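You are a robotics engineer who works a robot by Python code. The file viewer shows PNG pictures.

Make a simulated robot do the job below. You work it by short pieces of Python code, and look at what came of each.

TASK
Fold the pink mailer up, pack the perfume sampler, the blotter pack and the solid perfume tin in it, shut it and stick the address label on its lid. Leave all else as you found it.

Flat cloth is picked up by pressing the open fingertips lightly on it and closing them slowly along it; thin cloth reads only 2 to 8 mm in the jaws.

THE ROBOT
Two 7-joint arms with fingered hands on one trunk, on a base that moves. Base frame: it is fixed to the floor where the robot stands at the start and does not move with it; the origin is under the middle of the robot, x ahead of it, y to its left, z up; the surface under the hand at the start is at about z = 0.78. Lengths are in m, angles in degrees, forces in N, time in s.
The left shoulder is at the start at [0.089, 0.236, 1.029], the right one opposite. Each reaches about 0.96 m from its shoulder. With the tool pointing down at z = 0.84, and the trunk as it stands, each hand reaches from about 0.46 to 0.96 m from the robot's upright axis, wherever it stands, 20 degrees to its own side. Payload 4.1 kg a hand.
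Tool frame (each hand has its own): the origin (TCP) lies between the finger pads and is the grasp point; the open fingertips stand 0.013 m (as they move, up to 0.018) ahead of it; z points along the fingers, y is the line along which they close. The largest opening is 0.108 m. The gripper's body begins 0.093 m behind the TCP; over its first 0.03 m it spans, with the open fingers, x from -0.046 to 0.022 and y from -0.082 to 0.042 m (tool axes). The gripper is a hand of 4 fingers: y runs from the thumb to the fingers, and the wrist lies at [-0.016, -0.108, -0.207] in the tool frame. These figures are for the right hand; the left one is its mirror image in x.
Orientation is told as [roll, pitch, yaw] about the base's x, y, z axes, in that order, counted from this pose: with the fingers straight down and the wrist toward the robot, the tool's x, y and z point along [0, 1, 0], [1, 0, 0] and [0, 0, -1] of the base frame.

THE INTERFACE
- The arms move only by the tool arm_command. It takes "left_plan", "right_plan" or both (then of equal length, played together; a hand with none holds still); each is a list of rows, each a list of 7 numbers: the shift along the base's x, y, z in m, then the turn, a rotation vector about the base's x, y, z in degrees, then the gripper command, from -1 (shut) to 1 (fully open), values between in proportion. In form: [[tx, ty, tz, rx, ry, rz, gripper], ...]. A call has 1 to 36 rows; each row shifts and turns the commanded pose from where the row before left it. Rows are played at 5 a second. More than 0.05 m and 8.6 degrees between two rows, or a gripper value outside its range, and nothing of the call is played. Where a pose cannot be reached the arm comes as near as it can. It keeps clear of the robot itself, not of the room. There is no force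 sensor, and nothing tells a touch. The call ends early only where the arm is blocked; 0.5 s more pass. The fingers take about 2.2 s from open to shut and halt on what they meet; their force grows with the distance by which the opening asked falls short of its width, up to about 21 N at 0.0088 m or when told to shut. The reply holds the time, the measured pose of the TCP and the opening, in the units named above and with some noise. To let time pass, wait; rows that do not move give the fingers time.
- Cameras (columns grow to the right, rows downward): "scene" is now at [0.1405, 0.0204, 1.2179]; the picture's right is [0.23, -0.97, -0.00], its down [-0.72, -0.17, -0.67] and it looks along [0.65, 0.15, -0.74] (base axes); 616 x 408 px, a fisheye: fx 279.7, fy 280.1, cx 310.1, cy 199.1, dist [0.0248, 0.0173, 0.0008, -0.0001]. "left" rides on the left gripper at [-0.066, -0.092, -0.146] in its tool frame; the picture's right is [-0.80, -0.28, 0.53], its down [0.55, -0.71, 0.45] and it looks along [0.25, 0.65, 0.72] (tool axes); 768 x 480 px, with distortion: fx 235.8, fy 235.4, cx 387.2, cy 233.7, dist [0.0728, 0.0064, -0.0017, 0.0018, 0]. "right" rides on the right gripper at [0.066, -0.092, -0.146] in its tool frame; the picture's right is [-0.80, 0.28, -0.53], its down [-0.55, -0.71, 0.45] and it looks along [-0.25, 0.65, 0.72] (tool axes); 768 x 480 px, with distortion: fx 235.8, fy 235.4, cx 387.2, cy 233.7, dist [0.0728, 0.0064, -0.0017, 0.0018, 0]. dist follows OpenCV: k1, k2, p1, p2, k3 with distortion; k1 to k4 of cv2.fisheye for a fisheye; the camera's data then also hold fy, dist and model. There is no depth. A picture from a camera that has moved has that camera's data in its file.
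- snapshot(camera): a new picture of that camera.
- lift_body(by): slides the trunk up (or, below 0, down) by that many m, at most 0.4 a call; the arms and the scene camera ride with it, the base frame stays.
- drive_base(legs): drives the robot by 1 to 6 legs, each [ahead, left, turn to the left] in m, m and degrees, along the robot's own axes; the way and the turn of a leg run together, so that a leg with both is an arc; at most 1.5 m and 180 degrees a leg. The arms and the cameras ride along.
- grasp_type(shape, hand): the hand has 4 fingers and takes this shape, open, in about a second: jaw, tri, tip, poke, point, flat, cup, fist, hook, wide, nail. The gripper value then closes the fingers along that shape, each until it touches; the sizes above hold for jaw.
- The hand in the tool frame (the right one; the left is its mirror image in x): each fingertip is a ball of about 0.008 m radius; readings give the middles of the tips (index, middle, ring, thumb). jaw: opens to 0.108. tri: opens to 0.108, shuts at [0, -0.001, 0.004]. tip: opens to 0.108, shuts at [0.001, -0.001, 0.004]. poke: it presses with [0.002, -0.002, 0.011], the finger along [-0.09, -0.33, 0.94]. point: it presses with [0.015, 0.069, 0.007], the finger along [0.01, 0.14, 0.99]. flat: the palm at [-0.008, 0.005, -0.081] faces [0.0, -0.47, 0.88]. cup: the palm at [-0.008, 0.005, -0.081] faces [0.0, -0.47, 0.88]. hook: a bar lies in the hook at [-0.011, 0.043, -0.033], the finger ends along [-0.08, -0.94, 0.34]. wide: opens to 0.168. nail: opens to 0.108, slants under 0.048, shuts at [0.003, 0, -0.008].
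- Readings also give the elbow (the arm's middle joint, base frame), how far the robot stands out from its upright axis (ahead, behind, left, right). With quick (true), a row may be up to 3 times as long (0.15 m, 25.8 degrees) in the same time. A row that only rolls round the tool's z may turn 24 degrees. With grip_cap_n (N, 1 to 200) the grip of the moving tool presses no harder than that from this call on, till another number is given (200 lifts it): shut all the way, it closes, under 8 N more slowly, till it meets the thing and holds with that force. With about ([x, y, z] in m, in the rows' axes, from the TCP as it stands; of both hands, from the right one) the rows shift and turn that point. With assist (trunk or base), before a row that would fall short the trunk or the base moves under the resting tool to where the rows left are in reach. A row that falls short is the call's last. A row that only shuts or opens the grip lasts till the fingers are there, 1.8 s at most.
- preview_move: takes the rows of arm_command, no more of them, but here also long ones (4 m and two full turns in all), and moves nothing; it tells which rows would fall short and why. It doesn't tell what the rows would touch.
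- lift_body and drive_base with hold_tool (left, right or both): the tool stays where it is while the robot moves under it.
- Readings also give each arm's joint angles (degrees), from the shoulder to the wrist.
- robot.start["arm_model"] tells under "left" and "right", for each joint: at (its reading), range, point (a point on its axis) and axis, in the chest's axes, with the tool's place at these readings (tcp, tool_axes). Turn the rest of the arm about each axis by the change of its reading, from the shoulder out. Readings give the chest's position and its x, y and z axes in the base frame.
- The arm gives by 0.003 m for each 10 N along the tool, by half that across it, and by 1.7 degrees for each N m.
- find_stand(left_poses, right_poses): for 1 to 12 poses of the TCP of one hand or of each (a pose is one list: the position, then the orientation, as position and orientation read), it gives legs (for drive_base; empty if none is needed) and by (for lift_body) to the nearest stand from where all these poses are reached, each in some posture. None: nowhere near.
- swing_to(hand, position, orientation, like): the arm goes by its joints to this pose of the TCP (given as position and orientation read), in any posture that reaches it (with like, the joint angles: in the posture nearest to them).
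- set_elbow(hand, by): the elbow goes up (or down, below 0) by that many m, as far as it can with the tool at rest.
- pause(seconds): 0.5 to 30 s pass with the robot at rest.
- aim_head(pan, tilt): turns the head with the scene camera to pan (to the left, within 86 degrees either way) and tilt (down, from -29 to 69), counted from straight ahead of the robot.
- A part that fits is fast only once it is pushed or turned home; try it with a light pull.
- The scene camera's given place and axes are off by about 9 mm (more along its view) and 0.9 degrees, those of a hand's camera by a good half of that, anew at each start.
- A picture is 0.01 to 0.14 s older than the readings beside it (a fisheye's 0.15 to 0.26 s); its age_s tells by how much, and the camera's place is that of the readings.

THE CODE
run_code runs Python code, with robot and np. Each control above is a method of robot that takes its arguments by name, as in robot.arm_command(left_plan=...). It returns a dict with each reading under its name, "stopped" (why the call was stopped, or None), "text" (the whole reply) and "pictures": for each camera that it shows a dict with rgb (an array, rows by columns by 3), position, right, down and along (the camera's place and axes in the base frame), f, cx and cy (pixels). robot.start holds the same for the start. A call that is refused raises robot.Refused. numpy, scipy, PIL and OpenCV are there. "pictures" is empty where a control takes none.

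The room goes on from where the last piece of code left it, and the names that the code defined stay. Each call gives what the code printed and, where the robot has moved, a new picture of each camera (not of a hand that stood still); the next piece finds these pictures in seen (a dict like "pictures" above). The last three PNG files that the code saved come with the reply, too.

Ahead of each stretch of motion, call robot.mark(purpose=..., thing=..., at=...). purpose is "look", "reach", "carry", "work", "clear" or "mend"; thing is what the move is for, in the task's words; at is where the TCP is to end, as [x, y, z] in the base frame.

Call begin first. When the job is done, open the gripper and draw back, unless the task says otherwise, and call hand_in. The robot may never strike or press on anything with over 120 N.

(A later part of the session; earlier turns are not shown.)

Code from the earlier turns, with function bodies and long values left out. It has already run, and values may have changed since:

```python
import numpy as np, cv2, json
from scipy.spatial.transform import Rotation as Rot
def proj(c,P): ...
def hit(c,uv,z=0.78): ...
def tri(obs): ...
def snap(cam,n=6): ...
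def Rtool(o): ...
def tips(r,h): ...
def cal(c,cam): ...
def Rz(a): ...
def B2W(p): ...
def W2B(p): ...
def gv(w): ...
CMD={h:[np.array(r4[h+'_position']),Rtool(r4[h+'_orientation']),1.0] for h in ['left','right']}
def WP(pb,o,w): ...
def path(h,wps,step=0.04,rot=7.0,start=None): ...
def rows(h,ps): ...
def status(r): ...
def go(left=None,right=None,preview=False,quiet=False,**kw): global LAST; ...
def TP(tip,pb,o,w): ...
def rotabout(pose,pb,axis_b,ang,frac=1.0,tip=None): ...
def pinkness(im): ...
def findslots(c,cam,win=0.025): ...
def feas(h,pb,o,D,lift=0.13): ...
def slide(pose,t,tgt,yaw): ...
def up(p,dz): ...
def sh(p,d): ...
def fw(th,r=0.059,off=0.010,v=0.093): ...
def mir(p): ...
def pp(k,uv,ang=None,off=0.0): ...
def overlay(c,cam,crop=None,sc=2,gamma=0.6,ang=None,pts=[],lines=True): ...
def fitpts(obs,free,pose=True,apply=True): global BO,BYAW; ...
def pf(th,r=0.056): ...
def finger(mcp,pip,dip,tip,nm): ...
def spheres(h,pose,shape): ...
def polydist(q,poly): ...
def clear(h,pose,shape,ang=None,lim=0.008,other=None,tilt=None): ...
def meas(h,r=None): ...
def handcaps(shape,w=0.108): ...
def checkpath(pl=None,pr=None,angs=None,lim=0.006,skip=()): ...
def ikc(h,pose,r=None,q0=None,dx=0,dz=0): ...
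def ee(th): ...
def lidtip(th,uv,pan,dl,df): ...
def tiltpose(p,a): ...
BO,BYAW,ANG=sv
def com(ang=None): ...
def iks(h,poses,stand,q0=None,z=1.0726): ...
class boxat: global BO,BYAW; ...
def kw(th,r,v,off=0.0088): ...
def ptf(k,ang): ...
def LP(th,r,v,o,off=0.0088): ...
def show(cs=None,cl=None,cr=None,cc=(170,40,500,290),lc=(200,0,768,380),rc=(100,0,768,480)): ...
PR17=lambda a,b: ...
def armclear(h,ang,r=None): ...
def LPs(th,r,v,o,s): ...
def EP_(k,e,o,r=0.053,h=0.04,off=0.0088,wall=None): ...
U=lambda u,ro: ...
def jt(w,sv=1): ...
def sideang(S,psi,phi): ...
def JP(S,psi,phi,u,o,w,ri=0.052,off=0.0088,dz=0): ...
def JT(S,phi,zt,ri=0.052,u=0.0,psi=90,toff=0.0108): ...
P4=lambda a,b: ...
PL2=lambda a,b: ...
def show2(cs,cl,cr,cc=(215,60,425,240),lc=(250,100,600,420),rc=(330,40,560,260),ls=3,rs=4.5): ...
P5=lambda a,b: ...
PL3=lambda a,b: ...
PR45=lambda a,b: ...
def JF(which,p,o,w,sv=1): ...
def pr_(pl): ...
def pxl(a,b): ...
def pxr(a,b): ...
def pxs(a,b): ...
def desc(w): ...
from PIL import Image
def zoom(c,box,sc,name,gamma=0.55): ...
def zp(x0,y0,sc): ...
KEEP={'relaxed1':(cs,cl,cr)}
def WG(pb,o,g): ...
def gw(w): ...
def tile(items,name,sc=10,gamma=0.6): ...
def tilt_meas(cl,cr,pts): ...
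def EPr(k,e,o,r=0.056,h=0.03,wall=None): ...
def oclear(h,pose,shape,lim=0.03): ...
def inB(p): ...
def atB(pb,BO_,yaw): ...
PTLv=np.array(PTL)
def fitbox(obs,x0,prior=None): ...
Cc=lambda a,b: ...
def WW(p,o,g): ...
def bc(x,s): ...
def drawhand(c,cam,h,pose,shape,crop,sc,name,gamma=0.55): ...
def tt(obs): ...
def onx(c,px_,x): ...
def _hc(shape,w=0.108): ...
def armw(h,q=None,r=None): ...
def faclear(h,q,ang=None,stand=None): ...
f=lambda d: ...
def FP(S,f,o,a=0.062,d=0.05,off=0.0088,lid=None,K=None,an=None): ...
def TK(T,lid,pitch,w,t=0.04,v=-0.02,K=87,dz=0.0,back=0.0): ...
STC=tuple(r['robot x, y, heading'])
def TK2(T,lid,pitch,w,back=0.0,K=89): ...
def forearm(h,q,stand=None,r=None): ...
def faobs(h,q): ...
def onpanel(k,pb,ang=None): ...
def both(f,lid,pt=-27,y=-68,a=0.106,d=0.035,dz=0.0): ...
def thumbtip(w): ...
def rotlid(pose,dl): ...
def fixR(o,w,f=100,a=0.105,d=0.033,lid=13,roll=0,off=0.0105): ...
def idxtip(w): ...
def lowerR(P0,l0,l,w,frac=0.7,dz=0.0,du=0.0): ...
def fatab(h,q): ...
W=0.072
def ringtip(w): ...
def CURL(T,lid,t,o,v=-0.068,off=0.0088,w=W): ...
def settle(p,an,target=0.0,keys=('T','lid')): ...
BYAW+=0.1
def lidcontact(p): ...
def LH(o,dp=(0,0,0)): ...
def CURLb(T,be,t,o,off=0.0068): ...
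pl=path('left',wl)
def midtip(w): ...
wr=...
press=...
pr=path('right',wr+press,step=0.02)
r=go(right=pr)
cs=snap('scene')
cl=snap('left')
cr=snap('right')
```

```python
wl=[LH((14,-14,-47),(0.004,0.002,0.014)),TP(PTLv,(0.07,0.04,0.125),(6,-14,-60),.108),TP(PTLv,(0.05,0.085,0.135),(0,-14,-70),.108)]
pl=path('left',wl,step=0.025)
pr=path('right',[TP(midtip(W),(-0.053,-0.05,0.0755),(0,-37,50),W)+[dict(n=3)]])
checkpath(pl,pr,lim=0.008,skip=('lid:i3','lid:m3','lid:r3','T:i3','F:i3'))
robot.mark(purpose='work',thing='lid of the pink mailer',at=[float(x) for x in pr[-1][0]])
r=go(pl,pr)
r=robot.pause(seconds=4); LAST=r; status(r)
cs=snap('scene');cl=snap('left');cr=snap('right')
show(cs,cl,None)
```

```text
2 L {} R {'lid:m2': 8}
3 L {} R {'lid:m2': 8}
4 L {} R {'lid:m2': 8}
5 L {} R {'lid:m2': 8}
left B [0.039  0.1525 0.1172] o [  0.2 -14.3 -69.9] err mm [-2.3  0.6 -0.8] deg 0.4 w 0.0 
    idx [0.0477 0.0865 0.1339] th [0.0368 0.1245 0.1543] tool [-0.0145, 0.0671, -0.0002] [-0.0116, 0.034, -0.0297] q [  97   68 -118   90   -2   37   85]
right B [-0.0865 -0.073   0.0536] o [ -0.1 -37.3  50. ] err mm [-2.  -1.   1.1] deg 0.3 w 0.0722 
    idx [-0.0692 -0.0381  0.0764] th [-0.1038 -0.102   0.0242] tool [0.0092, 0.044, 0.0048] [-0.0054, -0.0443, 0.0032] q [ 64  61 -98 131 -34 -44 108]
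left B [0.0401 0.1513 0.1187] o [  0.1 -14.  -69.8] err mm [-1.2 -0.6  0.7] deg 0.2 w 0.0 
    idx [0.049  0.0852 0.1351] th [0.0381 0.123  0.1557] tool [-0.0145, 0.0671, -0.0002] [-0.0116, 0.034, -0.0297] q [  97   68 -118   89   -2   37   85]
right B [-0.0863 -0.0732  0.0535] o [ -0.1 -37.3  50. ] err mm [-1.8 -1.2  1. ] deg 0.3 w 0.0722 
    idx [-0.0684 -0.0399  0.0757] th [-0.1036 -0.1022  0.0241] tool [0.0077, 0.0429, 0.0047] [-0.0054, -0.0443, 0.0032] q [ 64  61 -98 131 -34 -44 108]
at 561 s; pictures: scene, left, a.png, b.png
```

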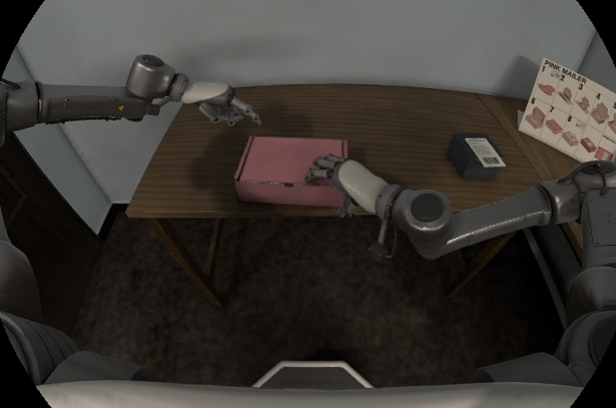

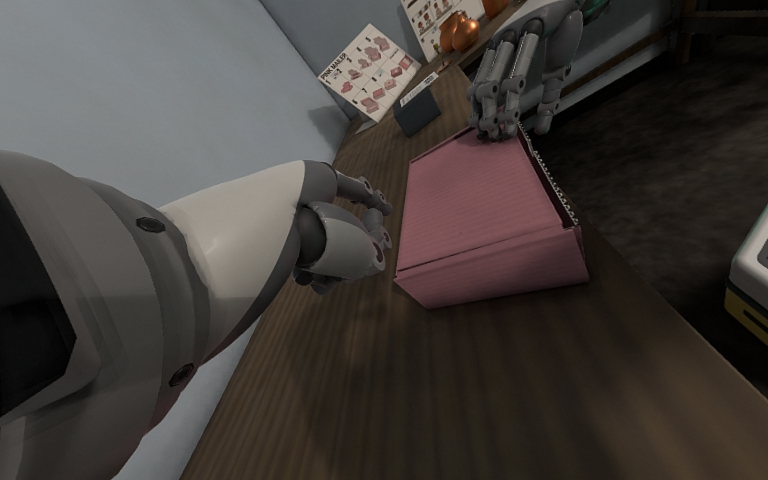

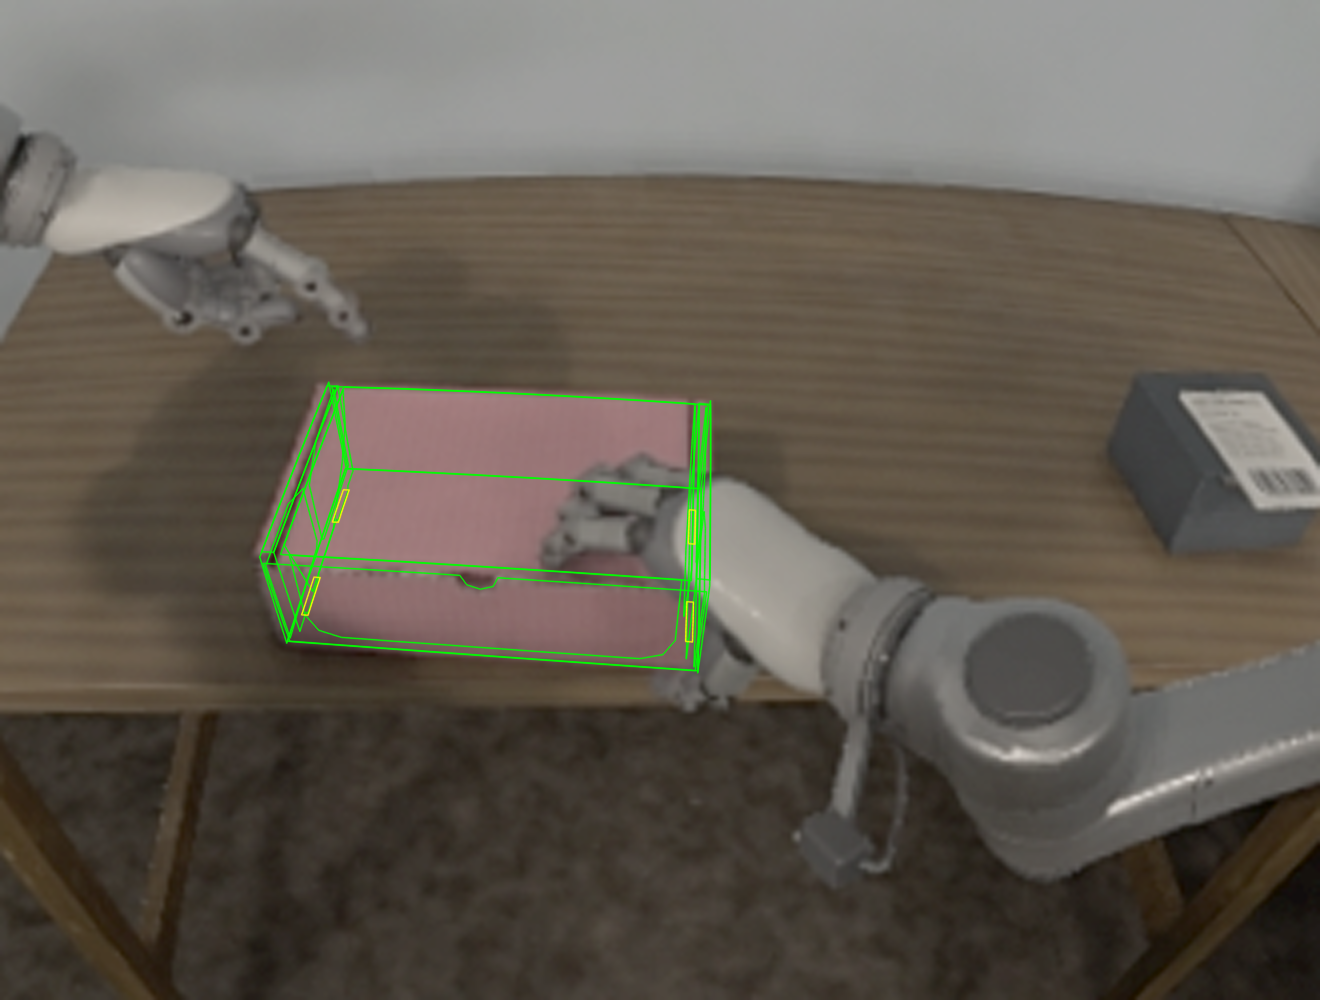

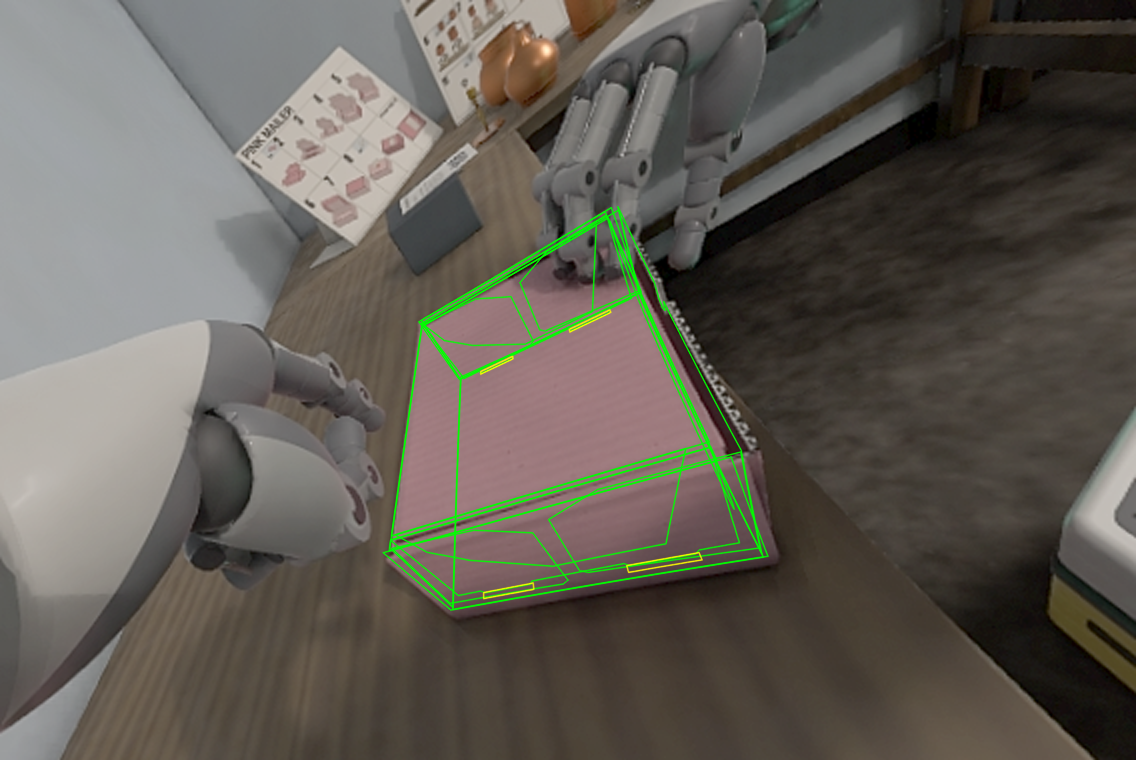

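```python
zoom(cs,(435,120,520,190),13,'a.png',0.8)
zoom(cl,(380,60,460,145),12,'b.png',0.8)
print([k for k in KEEP] if isinstance(KEEP,dict) else KEEP)
```

```text
['relaxed1', 'pinch2', 'wide0', 'sq', 'relaxed2', 'pinch3', 'pre', 'press1', 'press2', 'press3', 'rel', 'Rblock', 'Rshut', 'Rlock', 'formed', 'packed', 'packed2']
at 561 s; pictures: a.png, b.png
```

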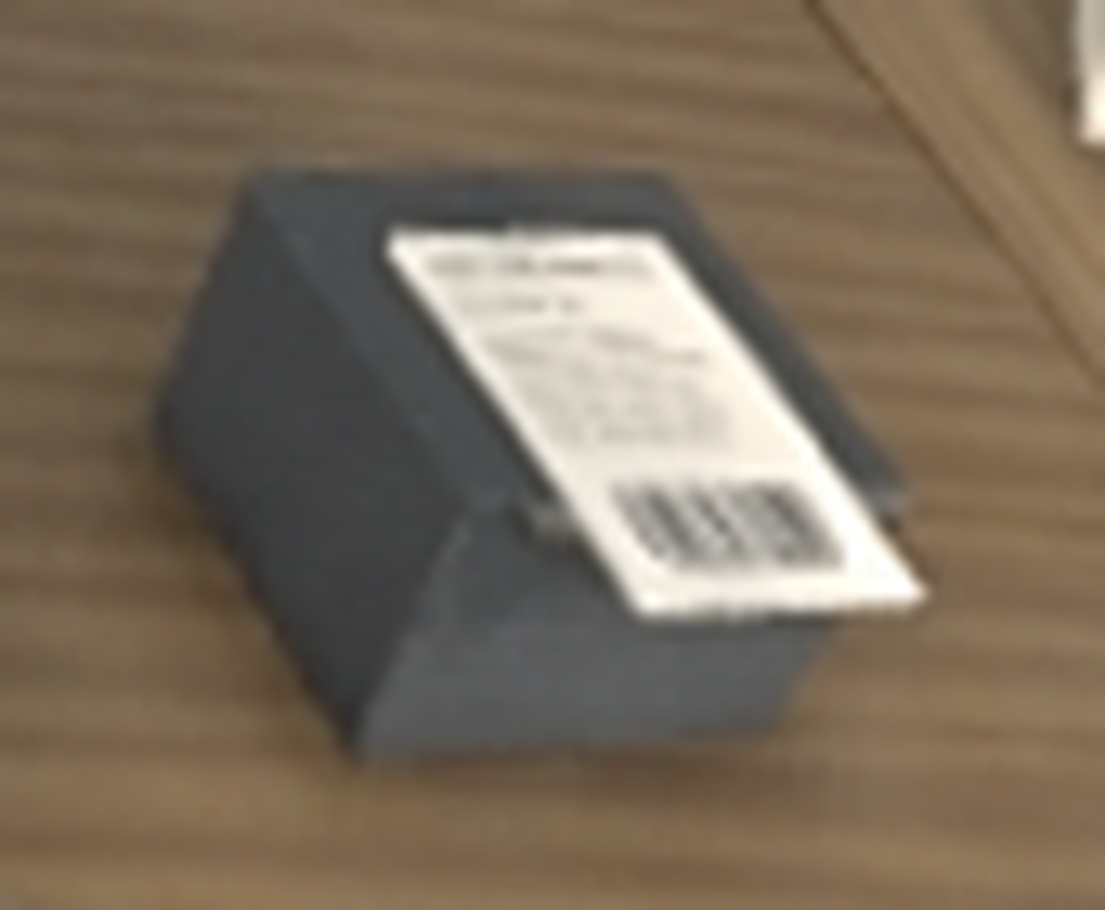

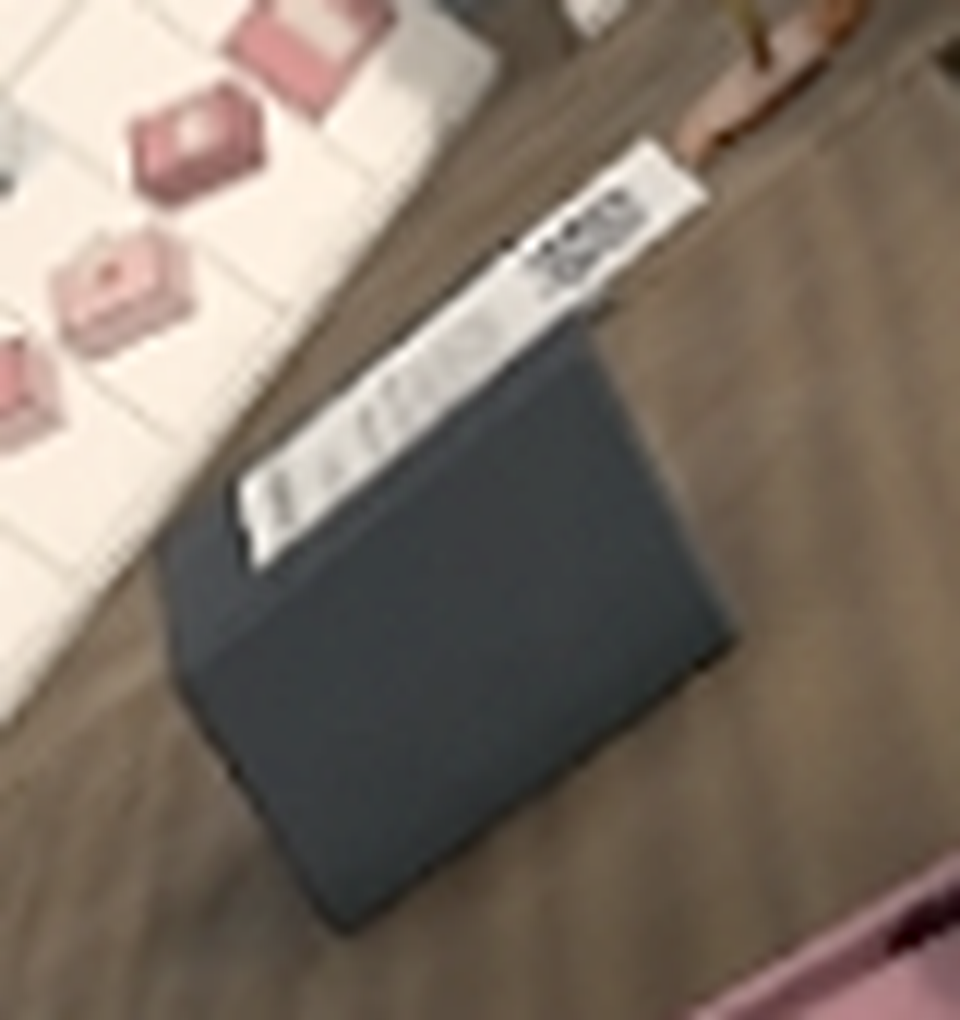

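```python
a=zp(380,60,12); b=zp(435,120,13)
Cs=cal(cs,'scene'); Cl=cal(cl,'left')
for nm,ps,pl_ in [('FL',(638,614),(712,195)),('FR',(930,600),(648,138)),('BL',(385,237),(256,572)),('BR',(660,232),(236,482)),('dFLb',(360,765),(742,637)),('dBLb',(150,420),(343,942)),('dFLt',(470,503),(578,315)),('dBLt',(248,172),(178,682))]:
    print(nm,tri([(Cs,b(*ps)),(Cl,a(*pl_))]),hit(Cs,b(*ps),0.855 if nm[-1]!='b' else 0.78))
```

```text
FL (array([ 0.3857, -0.0701,  0.8542]), [0.00053544525037404, 0.000535445250374012]) [[ 0.3856 -0.0698  0.855 ]]
FR (array([ 0.3931, -0.1498,  0.8542]), [0.0001770874003157695, 0.00017708740031580268]) [[ 0.3925 -0.149   0.855 ]]
BL (array([ 0.5015, -0.0635,  0.8542]), [0.0005158131445924985, 0.0005158131445922824]) [[ 0.5013 -0.0632  0.855 ]]
BR (array([ 0.5073, -0.1391,  0.8563]), [0.0005883907006318713, 0.0005883907006318805]) [[ 0.5101 -0.1414  0.855 ]]
dFLb (array([ 0.4171, -0.0503,  0.7805]), [3.4676356949748166e-05, 3.4676356950059196e-05]) [[ 0.4177 -0.0508  0.78  ]]
dBLb (array([ 0.5254, -0.0405,  0.7806]), [0.0008916830514972131, 0.0008916830514972345]) [[ 0.5274 -0.0417  0.78  ]]
dFLt (array([ 0.416 , -0.0436,  0.8569]), [0.0013949475269054074, 0.0013949475269052951]) [[ 0.4161 -0.0441  0.855 ]]
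dBLt (array([ 0.5247, -0.0399,  0.8518]), [0.000892683982945212, 0.0008926839829450883]) [[ 0.5218 -0.0376  0.855 ]]
at 561 s; pictures: none, as the robot has not moved
```

```python
LE=np.array([0.3893,-0.1098,0.8545]); LY=4.3
def LG(s,pitch,yo,w,dz=0.0,lat=0.0):
    R=Rz(LY)@Rtool((0,pitch,yo)); p=LE+Rz(LY)@[s,lat,dz]
    return [p-R@np.array([0.0,0,0.004]),R,gv(w)]
def tabclear(h,p,shape):
    Pw,Rr,N=spheres(h,p,shape); d=np.hypot(np.maximum(0.321-Pw[:,0],0),np.maximum(np.maximum(Pw[:,2]-0.78,0.74-Pw[:,2]),0))-Rr
    return N[d.argmin()],round(d.min()*1000)
for pitch in [-84,-75]:
  for yo in [0,12,24]:
    G=LG(0.013,pitch,yo,0.03)
    # place: label frame -> box frame, tilted 18 deg
    Q=Rz(BYAW)@Rot.from_euler('y',18,degrees=True).as_matrix()@Rz(-LY)
    P=[B2W((-0.043,0,0.072+0.032)),Q@G[1],-1]
    qa=iks('right',path('right',[G]),STC)[-1]; qb=iks('right',path('right',[P],start=G),STC,q0=qa[0].astype(float))[-1]
    print(pitch,yo,qa,fatab('right',qa[0]),tabclear('right',G,'jaw'),'|',qb,fatab('right',qb[0]),tabclear('right',P,'jaw'))
```

```text
-84 0 (array([  0,  14,  21,  94, -29,  32,  52]), np.float64(0.0), 37, array([-0.1 ,  0.02,  0.71])) 68 (np.str_('t0'), 21) | (array([-35, -21, -40, 115, -25,   1, -30]), np.float64(207.7), 2, array([-0.28,  0.3 ,  0.76])) 226 (np.str_('t0'), 77)
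-84 12 (array([  0,  24,  17,  87, -24,  42,  57]), np.float64(0.0), 46, array([-0.1 , -0.03,  0.73])) 64 (np.str_('t0'), 21) | (array([ 16,   7, -52, 110, -73, -55,  76]), np.float64(0.0), 29, array([-0.  ,  0.11,  0.71])) 120 (np.str_('t0'), 76)
-84 24 (array([  2,  33,  10,  79, -16,  53,  60]), np.float64(0.0), 56, array([-0.09, -0.08,  0.76])) 49 (np.str_('flange'), 19) | (array([ 11,   8, -46, 112, -69, -37,  78]), np.float64(0.0), 30, array([-0.03,  0.1 ,  0.7 ])) 113 (np.str_('t0'), 75)
-75 0 (array([ -3,  20,  18,  98, -37,  22,  63]), np.float64(0.0), 43, array([-0.12, -0.01,  0.72])) 83 (np.str_('t0'), 32) | (array([ 21,   0, -55, 108, -67, -75,  62]), np.float64(0.0), 23, array([0.02, 0.16, 0.72])) 138 (np.str_('t1'), 82)
-75 12 (array([ -3,  30,  14,  92, -27,  32,  64]), np.float64(0.0), 52, array([-0.12, -0.07,  0.74])) 78 (np.str_('t0'), 32) | (array([ 19,   7, -54, 115, -59, -65,  65]), np.float64(0.0), 29, array([0.02, 0.12, 0.72])) 142 (np.str_('t1'), 82)
-75 24 (array([ -1,  39,   7,  84, -18,  45,  64]), np.float64(0.0), 60, array([-0.11, -0.12,  0.78])) 63 (np.str_('t0'), 32) | (array([ 18,  13, -52, 118, -51, -52,  68]), np.float64(0.0), 25, array([0.01, 0.08, 0.72])) 133 (np.str_('t1'), 82)
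at 561 s; pictures: none, as the robot has not moved
```

```python
PIT,YO=-78,12
pre=LG(-0.04,PIT,YO,0.04,dz=0.008)
w1=TP(midtip(W),(-0.058,-0.053,0.098),(0,-38,50),W)
w2=[np.array([0.315,0.24,0.875]),Rtool((0,-48,38)),gv(0.06)]
w3=[np.array([0.30,0.02,0.875]),Rtool((0,-68,24)),gv(0.045)]
pr=path('right',[w1+[dict(n=2)],w2,w3,pre],step=0.04)
for p,q in zip(pr,iks('right',pr,STC)): print(p[0].round(3),q[0],q[2],fatab('right',q[0]),tabclear('right',p,'jaw'),clear('right',p,'jaw',ANG,0.015),oclear('right',p,'jaw'))
G=LG(0.013,PIT,YO,0.03)
go(right=pr+[G],preview=True) if False else None
r=robot.preview_move(right_plan=rows('right',pr+[G])); print(r['text'])
```

```text
[0.322 0.335 0.843] [ 54  60 -87 132 -27 -42  97] 11 132 (np.str_('t2'), 31) {'lid:i3': 6, 'lid:m3': 6, 'T:i3': 7, 'lid:r3': 9, 'F:i3': 10} {}
[0.319 0.334 0.854] [ 51  60 -82 134 -24 -42  91] 9 143 (np.str_('t2'), 42) {} {}
[0.318 0.303 0.861] [ 42  64 -75 135 -29 -38  92] 9 148 (np.str_('t2'), 48) {} {}
[0.316 0.271 0.868] [ 33  67 -66 134 -35 -33  95] 9 145 (np.str_('t2'), 54) {} {}
[0.315 0.24  0.875] [ 23  68 -55 133 -41 -28  98] 10 145 (np.str_('t2'), 60) {} {}
[0.312 0.203 0.875] [  9  66 -40 131 -47 -20 100] 12 147 (np.str_('t2'), 60) {} {}
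[0.31  0.167 0.875] [ -3  59 -25 129 -50 -10  98] 15 151 (np.str_('t2'), 60) {} {}
[0.308 0.13  0.875] [-11  50 -13 126 -51   0  94] 17 155 (np.str_('t2'), 61) {} {}
[0.305 0.093 0.875] [-16  42  -5 124 -49   9  89] 20 165 (np.str_('t2'), 61) {} {}
[0.302 0.057 0.875] [-18  36   2 121 -46  16  85] 23 169 (np.str_('t2'), 62) {} {}
[0.3   0.02  0.875] [-18  31   8 118 -43  22  81] 26 169 (np.str_('t2'), 63) {} {}
[ 0.311 -0.013  0.872] [-16  29  12 113 -40  27  78] 31 159 (np.str_('t2'), 56) {} {}
[ 0.323 -0.047  0.869] [-14  27  15 108 -37  31  74] 36 150 (np.str_('t1'), 51) {} {}
[ 0.334 -0.08   0.866] [-11  26  18 102 -34  34  71] 41 137 (np.str_('t1'), 43) {} {}
[ 0.346 -0.114  0.863] [ -8  26  20  96 -31  37  68] 47 123 (np.str_('t1'), 37) {} {}
right hand would fall short: row 12, 13, 14, 15, 16 (row 12: joint 7 at its end (1 is at the shoulder); short by 0.009 m and 1.0 degrees; another posture of the arm reaches the last pose; with assist the robot looks for a place from which the rows are in reach)
right fingertips at the last pose, as now bent (base frame): [[0.407, -0.099, 0.897], [0.412, -0.117, 0.898], [0.413, -0.135, 0.899], [0.392, -0.117, 0.812]]
at 561 s; pictures: scene
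```

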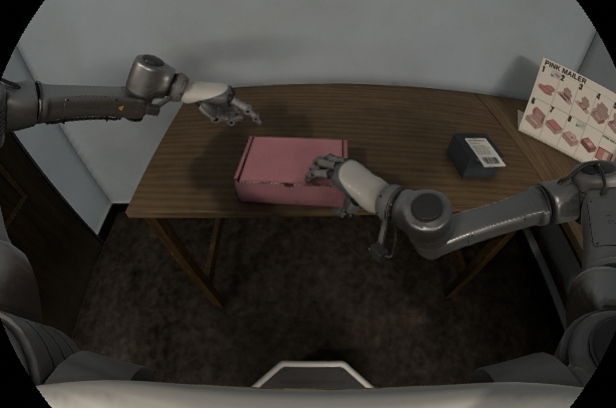

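```python
def mk(ws): return path('right',[w1+[dict(n=2)]]+[[np.array(p),Rtool(o),gv(w)] for p,o,w in ws]+[pre],step=0.045,rot=8)
C={'a':[((0.315,0.24,0.885),(0,-38,48),0.06),((0.31,0.05,0.885),(0,-48,42),0.05),((0.315,-0.07,0.875),(0,-68,26),0.045)],
'b':[((0.315,0.24,0.885),(0,-30,50),0.06),((0.31,0.05,0.885),(0,-35,45),0.05),((0.315,-0.07,0.875),(0,-60,30),0.045)],
'c':[((0.315,0.26,0.885),(0,-38,62),0.06),((0.31,0.12,0.885),(0,-50,60),0.05),((0.315,-0.04,0.875),(0,-68,35),0.045)],
'd':[((0.315,0.24,0.885),(15,-38,40),0.06),((0.31,0.05,0.885),(15,-50,30),0.05),((0.315,-0.07,0.875),(5,-68,20),0.045)]}
for k,ws in C.items():
    p=mk(ws); r=robot.preview_move(right_plan=rows('right',p+[G])); print(k,len(p),r['text'].split('\n')[0])
```

```text
a 16 every row is in reach
b 17 every row is in reach
c 16 every row is in reach
d 16 every row is in reach
at 561 s; pictures: scene
```

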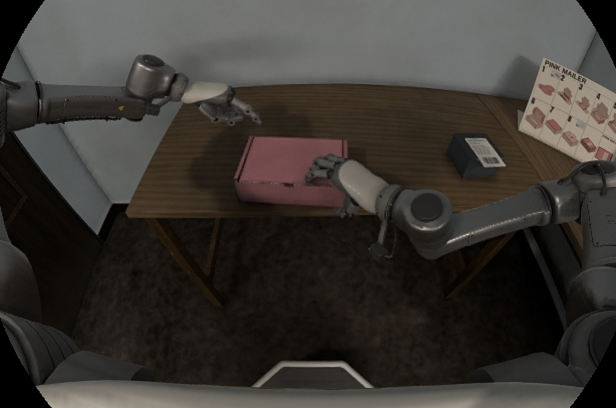

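```python
pr=mk(C['a'])
for p in pr[1:]:
    o_=dict(clear('right',p,'jaw',ANG,0.015),**oclear('right',p,'jaw',0.025))
    if o_: print(p[0],o_)
def LP(u,v,z,tilt,G_,yaw=0.0):
    Q=Rz(BYAW+yaw)@Rot.from_euler('y',tilt,degrees=True).as_matrix()@Rz(-LY)
    return [B2W((u,v,z)),Q@G_[1],-1]
Pp=LP(-0.043,0,0.104,18,G)
up=[G[0]+[-0.02,0,0.05],Rtool((0,-70,18)),-1]
for k,ws in {'direct':[],'a':[((0.34,0.05,0.94),(0,-50,30)),((0.35,0.25,0.94),(0,-50,20))],'b':[((0.34,0.05,0.95),(0,-42,30)),((0.35,0.25,0.95),(0,-42,25))]}.items():
    p=pr[1::2]+[pr[-1],G]+path('right',[up]+[[np.array(p_),Rtool(o),-1] for p_,o in ws]+[Pp],start=[G[0],G[1],-1],step=0.08,rot=12)
    r=robot.preview_move(right_plan=rows('right',p)); print(k,len(p),r['text'].split('\n')[0])
```

```text
direct 18 every row is in reach
a 20 every row is in reach
b 20 every row is in reach
at 561 s; pictures: scene
```

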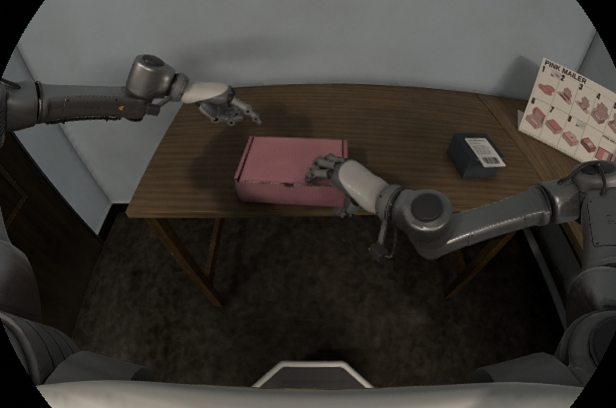

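```python
robot.mark(purpose='reach',thing='address label',at=[float(x) for x in pre[0]])
r=go(right=pr); print(r['right_elbow'],r['right_position'],r['right_orientation'])
cs=snap('scene');cl=snap('left');cr=snap('right')
ANG.update(lid=88.5)
show(cs,cl,None)
Image.fromarray(overlay(cr,'right',crop=(150,100,600,480),sc=2.6,lines=False)).save('c.png')
```

```text
left B [0.0401 0.151  0.1188] o [  0.1 -14.  -69.8] err mm [-1.1 -0.9  0.8] deg 0.2 w 0.0 
    idx [0.049  0.0849 0.1352] th [0.0381 0.1227 0.1558] tool [-0.0145, 0.0671, -0.0002] [-0.0116, 0.034, -0.0297] q [  97   68 -118   89   -2   38   85]
right B [-0.0132 -0.5173  0.0831] o [  1.4 -78.   21.5] err mm [-1.  -0.3 -0.2] deg 0.3 w 0.0415 
    idx [-0.0088 -0.5048  0.1096] th [-0.0153 -0.5203  0.0543] tool [0.0099, 0.0277, 0.0032] [-0.0021, -0.0288, 0.0029] q [ -6  22  25  96 -40  41  76]
[-0.1415, -0.0243, 0.7155] [0.3446, -0.1141, 0.8631] [1.4, -78.0, 15.0]
at 566 s; pictures: scene, right, a.png, b.png, c.png
```

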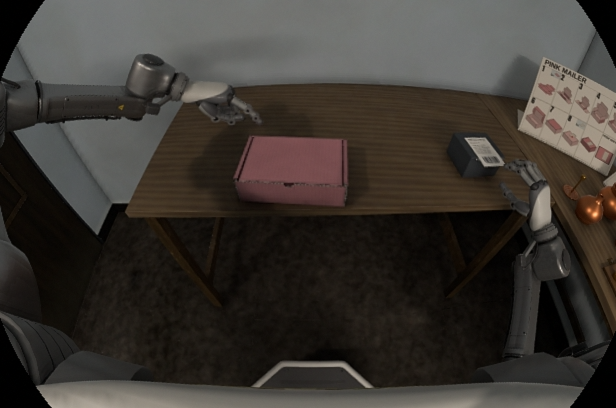

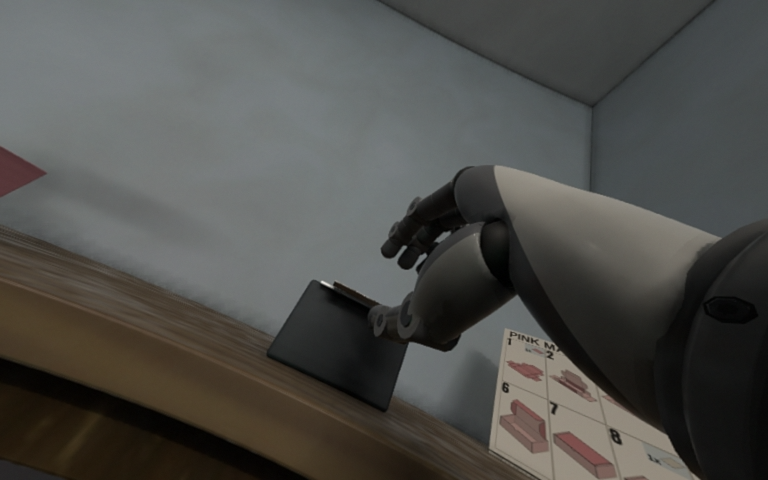

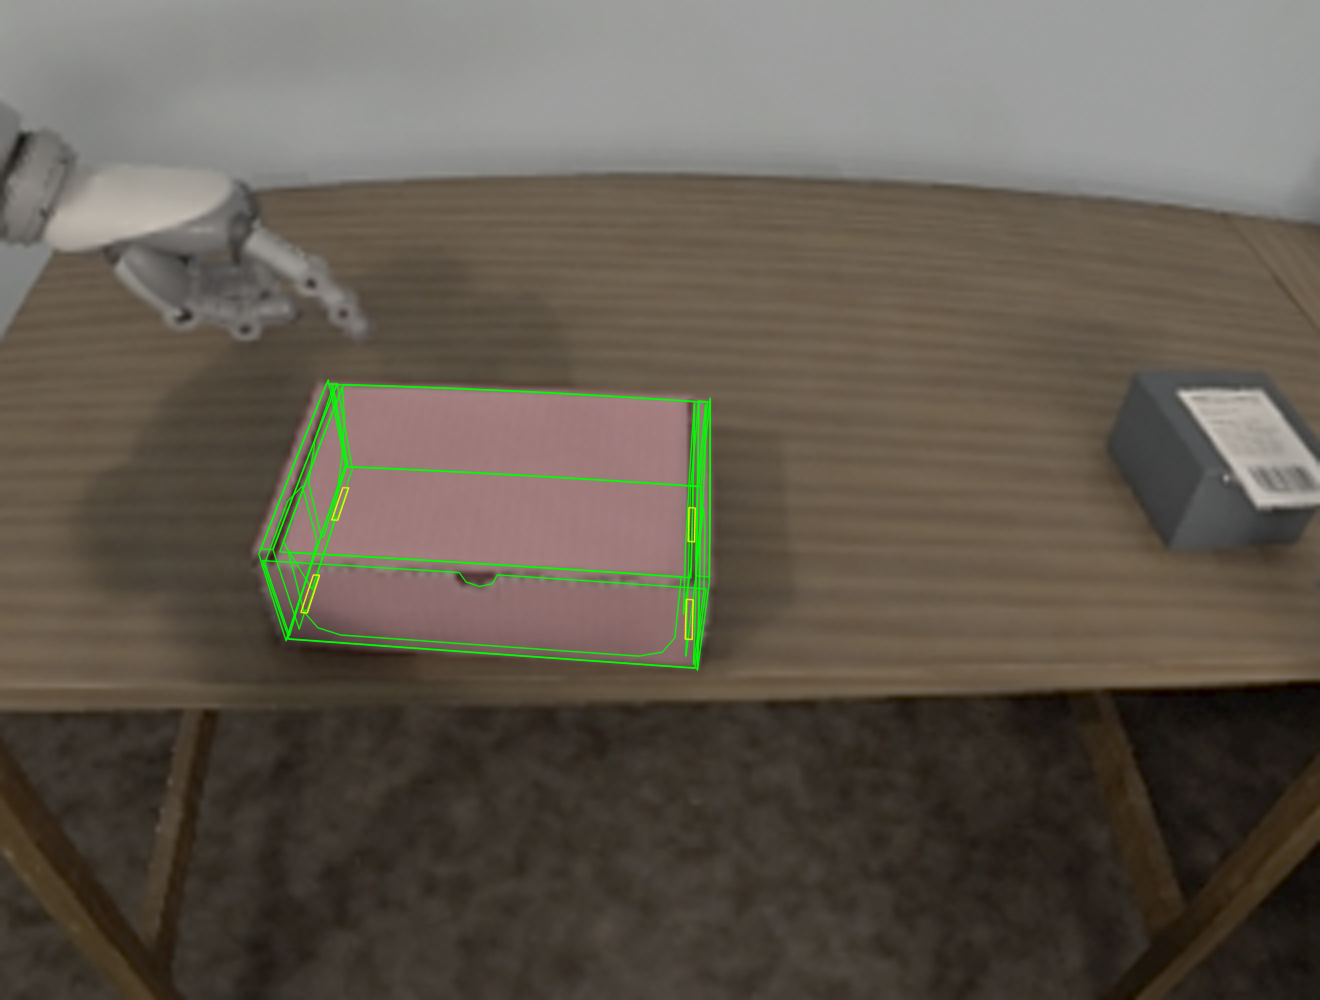

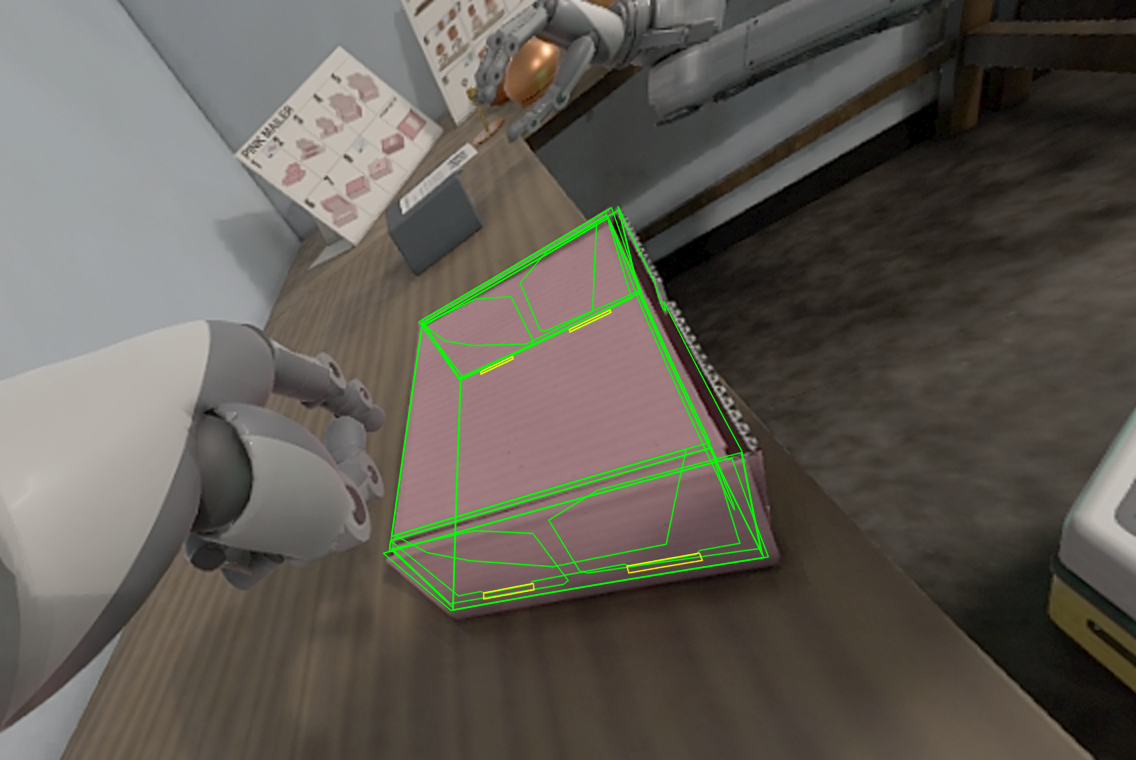

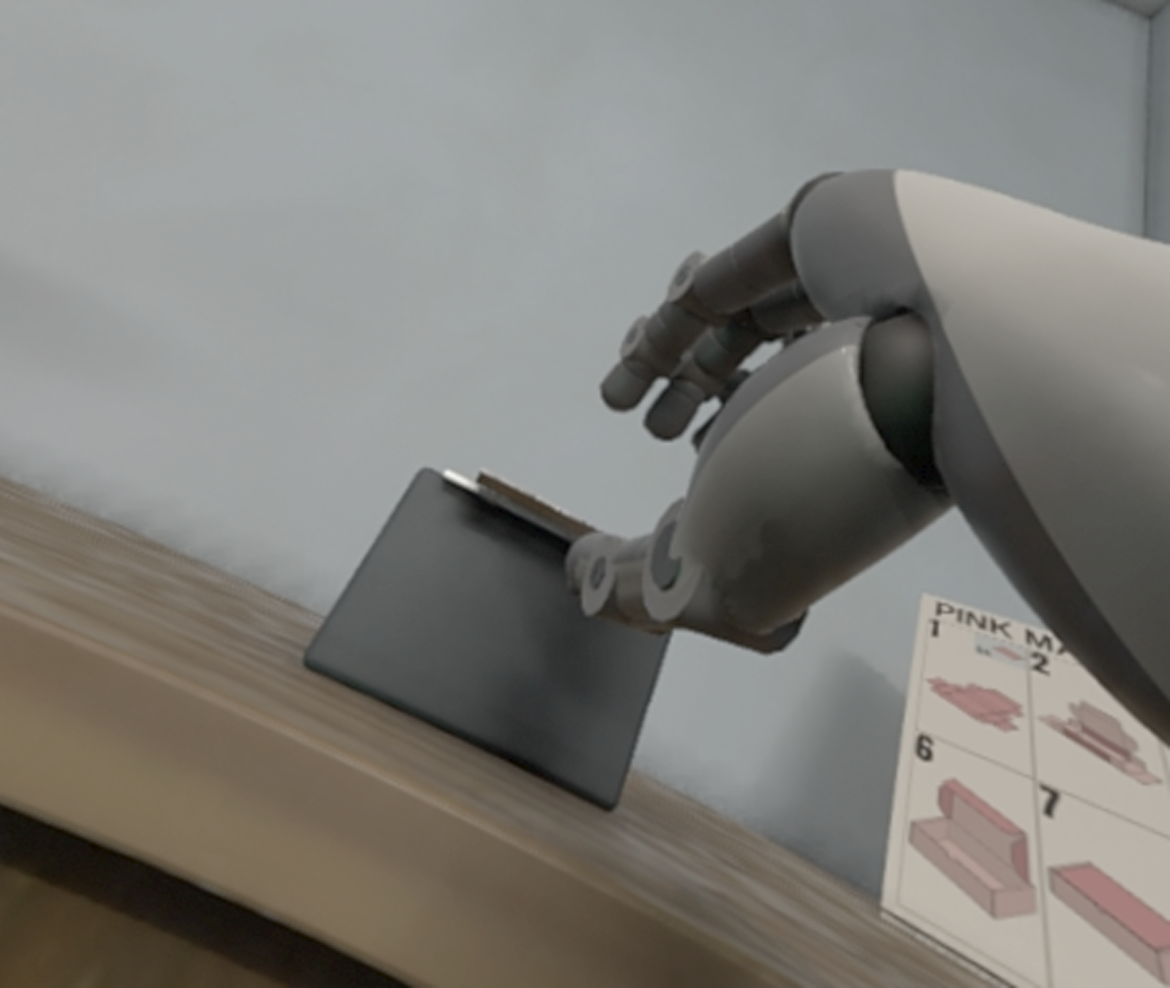

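```python
zoom(cr,(300,265,400,335),11,'c.png',0.6)
zoom(cl,(400,50,490,130),11,'b.png',0.8)
Cr=cal(cr,'right'); c=zp(150,100,2.6)
print(tri([(Cr,c(481,472)),(Cs,b(638,614)),(Cl,a(712,195))]),tri([(Cr,c(481,472)),(Cl,a(712,195))]))
for px in [(304,662),(614,809)]: print(hit(Cr,c(*px),0.78))
print(tri([(Cr,c(422,467)),(Cs,b(470,503))]))
print(proj(Cr,np.array([[0.3857,-0.0701,0.8542],[0.3931,-0.1498,0.8542]])))
T=tips(LAST,'right'); print(T, proj(Cl,T),proj(Cr,T))
```

```text
(array([ 0.386 , -0.0713,  0.854 ]), [0.0007989846561669119, 0.0008247110761158054, 0.0007796702667196157]) (array([ 0.3853, -0.072 ,  0.8538]), [0.0004888393267860836, 0.000488839326785971])
[[ 0.4508 -0.0424  0.78  ]]
[[ 0.462  -0.1728  0.78  ]]
(array([ 0.4186, -0.0469,  0.8534]), [0.0008447880082491455, 0.0008447880082492394])
[[332.6733 280.484 ]
 [409.7626 320.085 ]]
[[ 0.3504 -0.1022  0.8896]
 [ 0.3563 -0.1209  0.89  ]
 [ 0.3581 -0.1393  0.8901]
 [ 0.3421 -0.1169  0.8343]] [[444.0427  47.4715]
 [440.9637  48.077 ]
 [439.5551  47.4976]
 [455.7321  66.6102]] [[388.1418 249.3016]
 [406.1529 260.799 ]
 [424.5644 270.5881]
 [379.6749 319.0455]]
at 566 s; pictures: c.png, b.png
```

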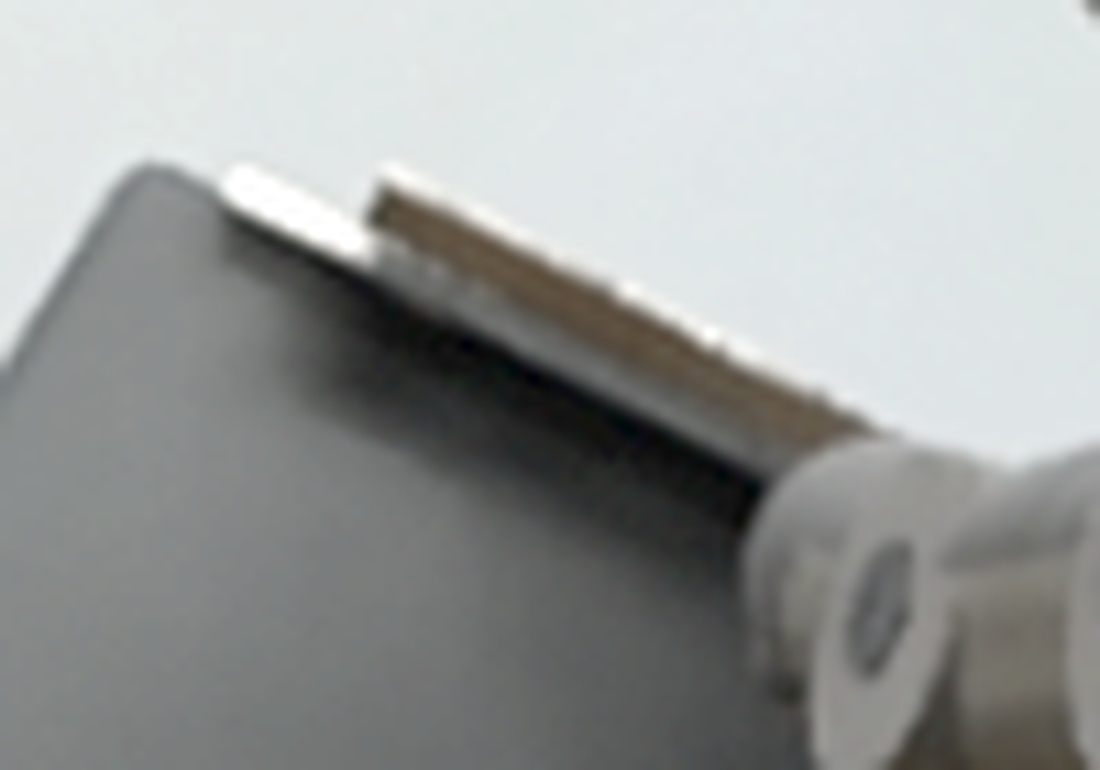

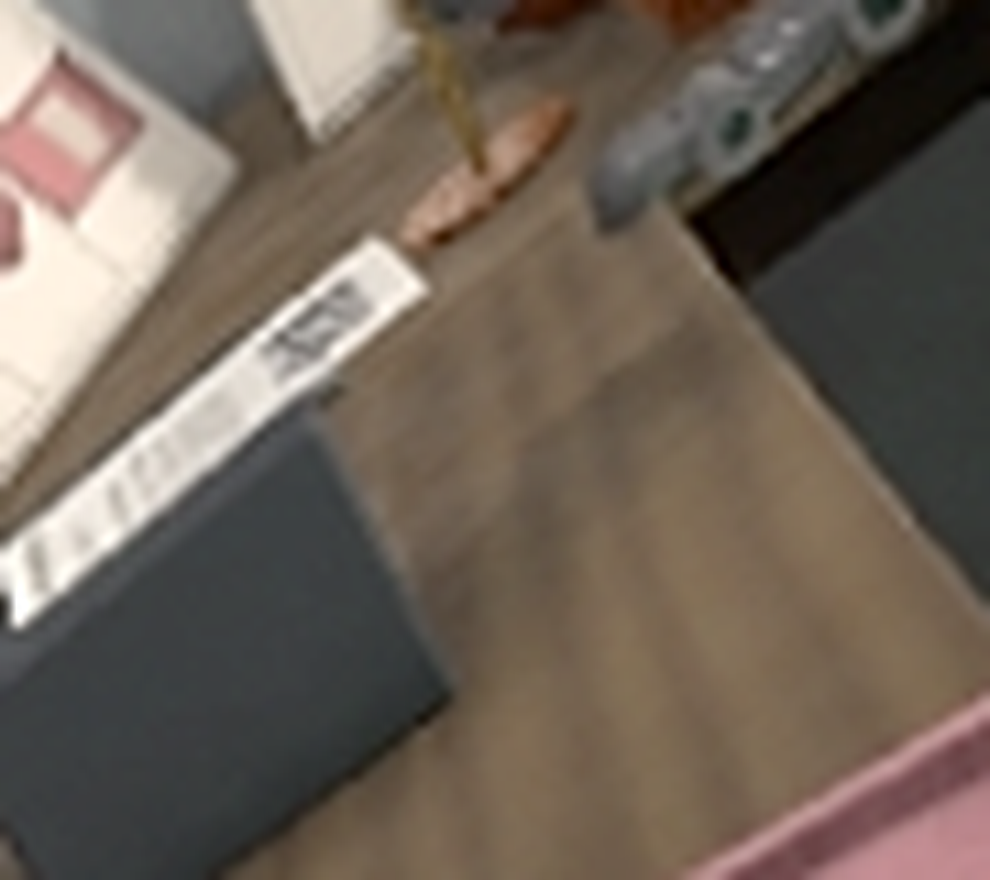

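```python
LE=np.array([0.3894,-0.1106,0.8542])
PIT=-84
G=LG(0.0125,PIT,YO,0.026,dz=0.0005)
pr=path('right',[LG(-0.012,-82,YO,0.032,dz=0.002)+[dict(n=2)],G+[dict(n=2)]])
print([tabclear('right',p,'jaw') for p in pr],[fatab('right',q[0]) for q in iks('right',pr,STC)])
robot.mark(purpose='reach',thing='address label',at=[float(x) for x in G[0]])
r=go(right=pr+[[G[0],G[1],-1]],grip_cap_n=12); print(r['right_position'],r['right_grip_width'])
cs=snap('scene');cl=snap('left');cr=snap('right')
zoom(cr,(280,200,480,360),6,'c.png',0.6)
zoom(cl,(380,30,500,150),8,'b.png',0.8)
zoom(cs,(435,115,555,215),10,'a.png',0.8)
```

```text
[(np.str_('t0'), 34), (np.str_('t0'), 25), (np.str_('t0'), 24), (np.str_('t0'), 22)] [107, 90, 74, 65]
left B [0.0402 0.1511 0.1187] o [  0.1 -14.  -69.8] err mm [-1.1 -0.8  0.7] deg 0.2 w 0.0 
    idx [0.0491 0.085  0.1351] th [0.0382 0.1228 0.1557] tool [-0.0145, 0.0671, -0.0002] [-0.0116, 0.034, -0.0297] q [  97   68 -118   89   -2   38   85]
right B [ 0.0369 -0.5089  0.0752] o [ -1.  -84.1  23.8] err mm [-2.6 -1.   0.1] deg 0.1 w 0.0 
    idx [ 0.0381 -0.4989  0.0803] th [ 0.0386 -0.5073  0.0673] tool [0.0088, 0.0056, 0.0045] [0.0009, -0.0076, 0.003] q [  4  17  26  86 -39  47  68]
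[0.3953, -0.1115, 0.8552] 0.0
at 569 s; pictures: scene, right, c.png, b.png, a.png
```

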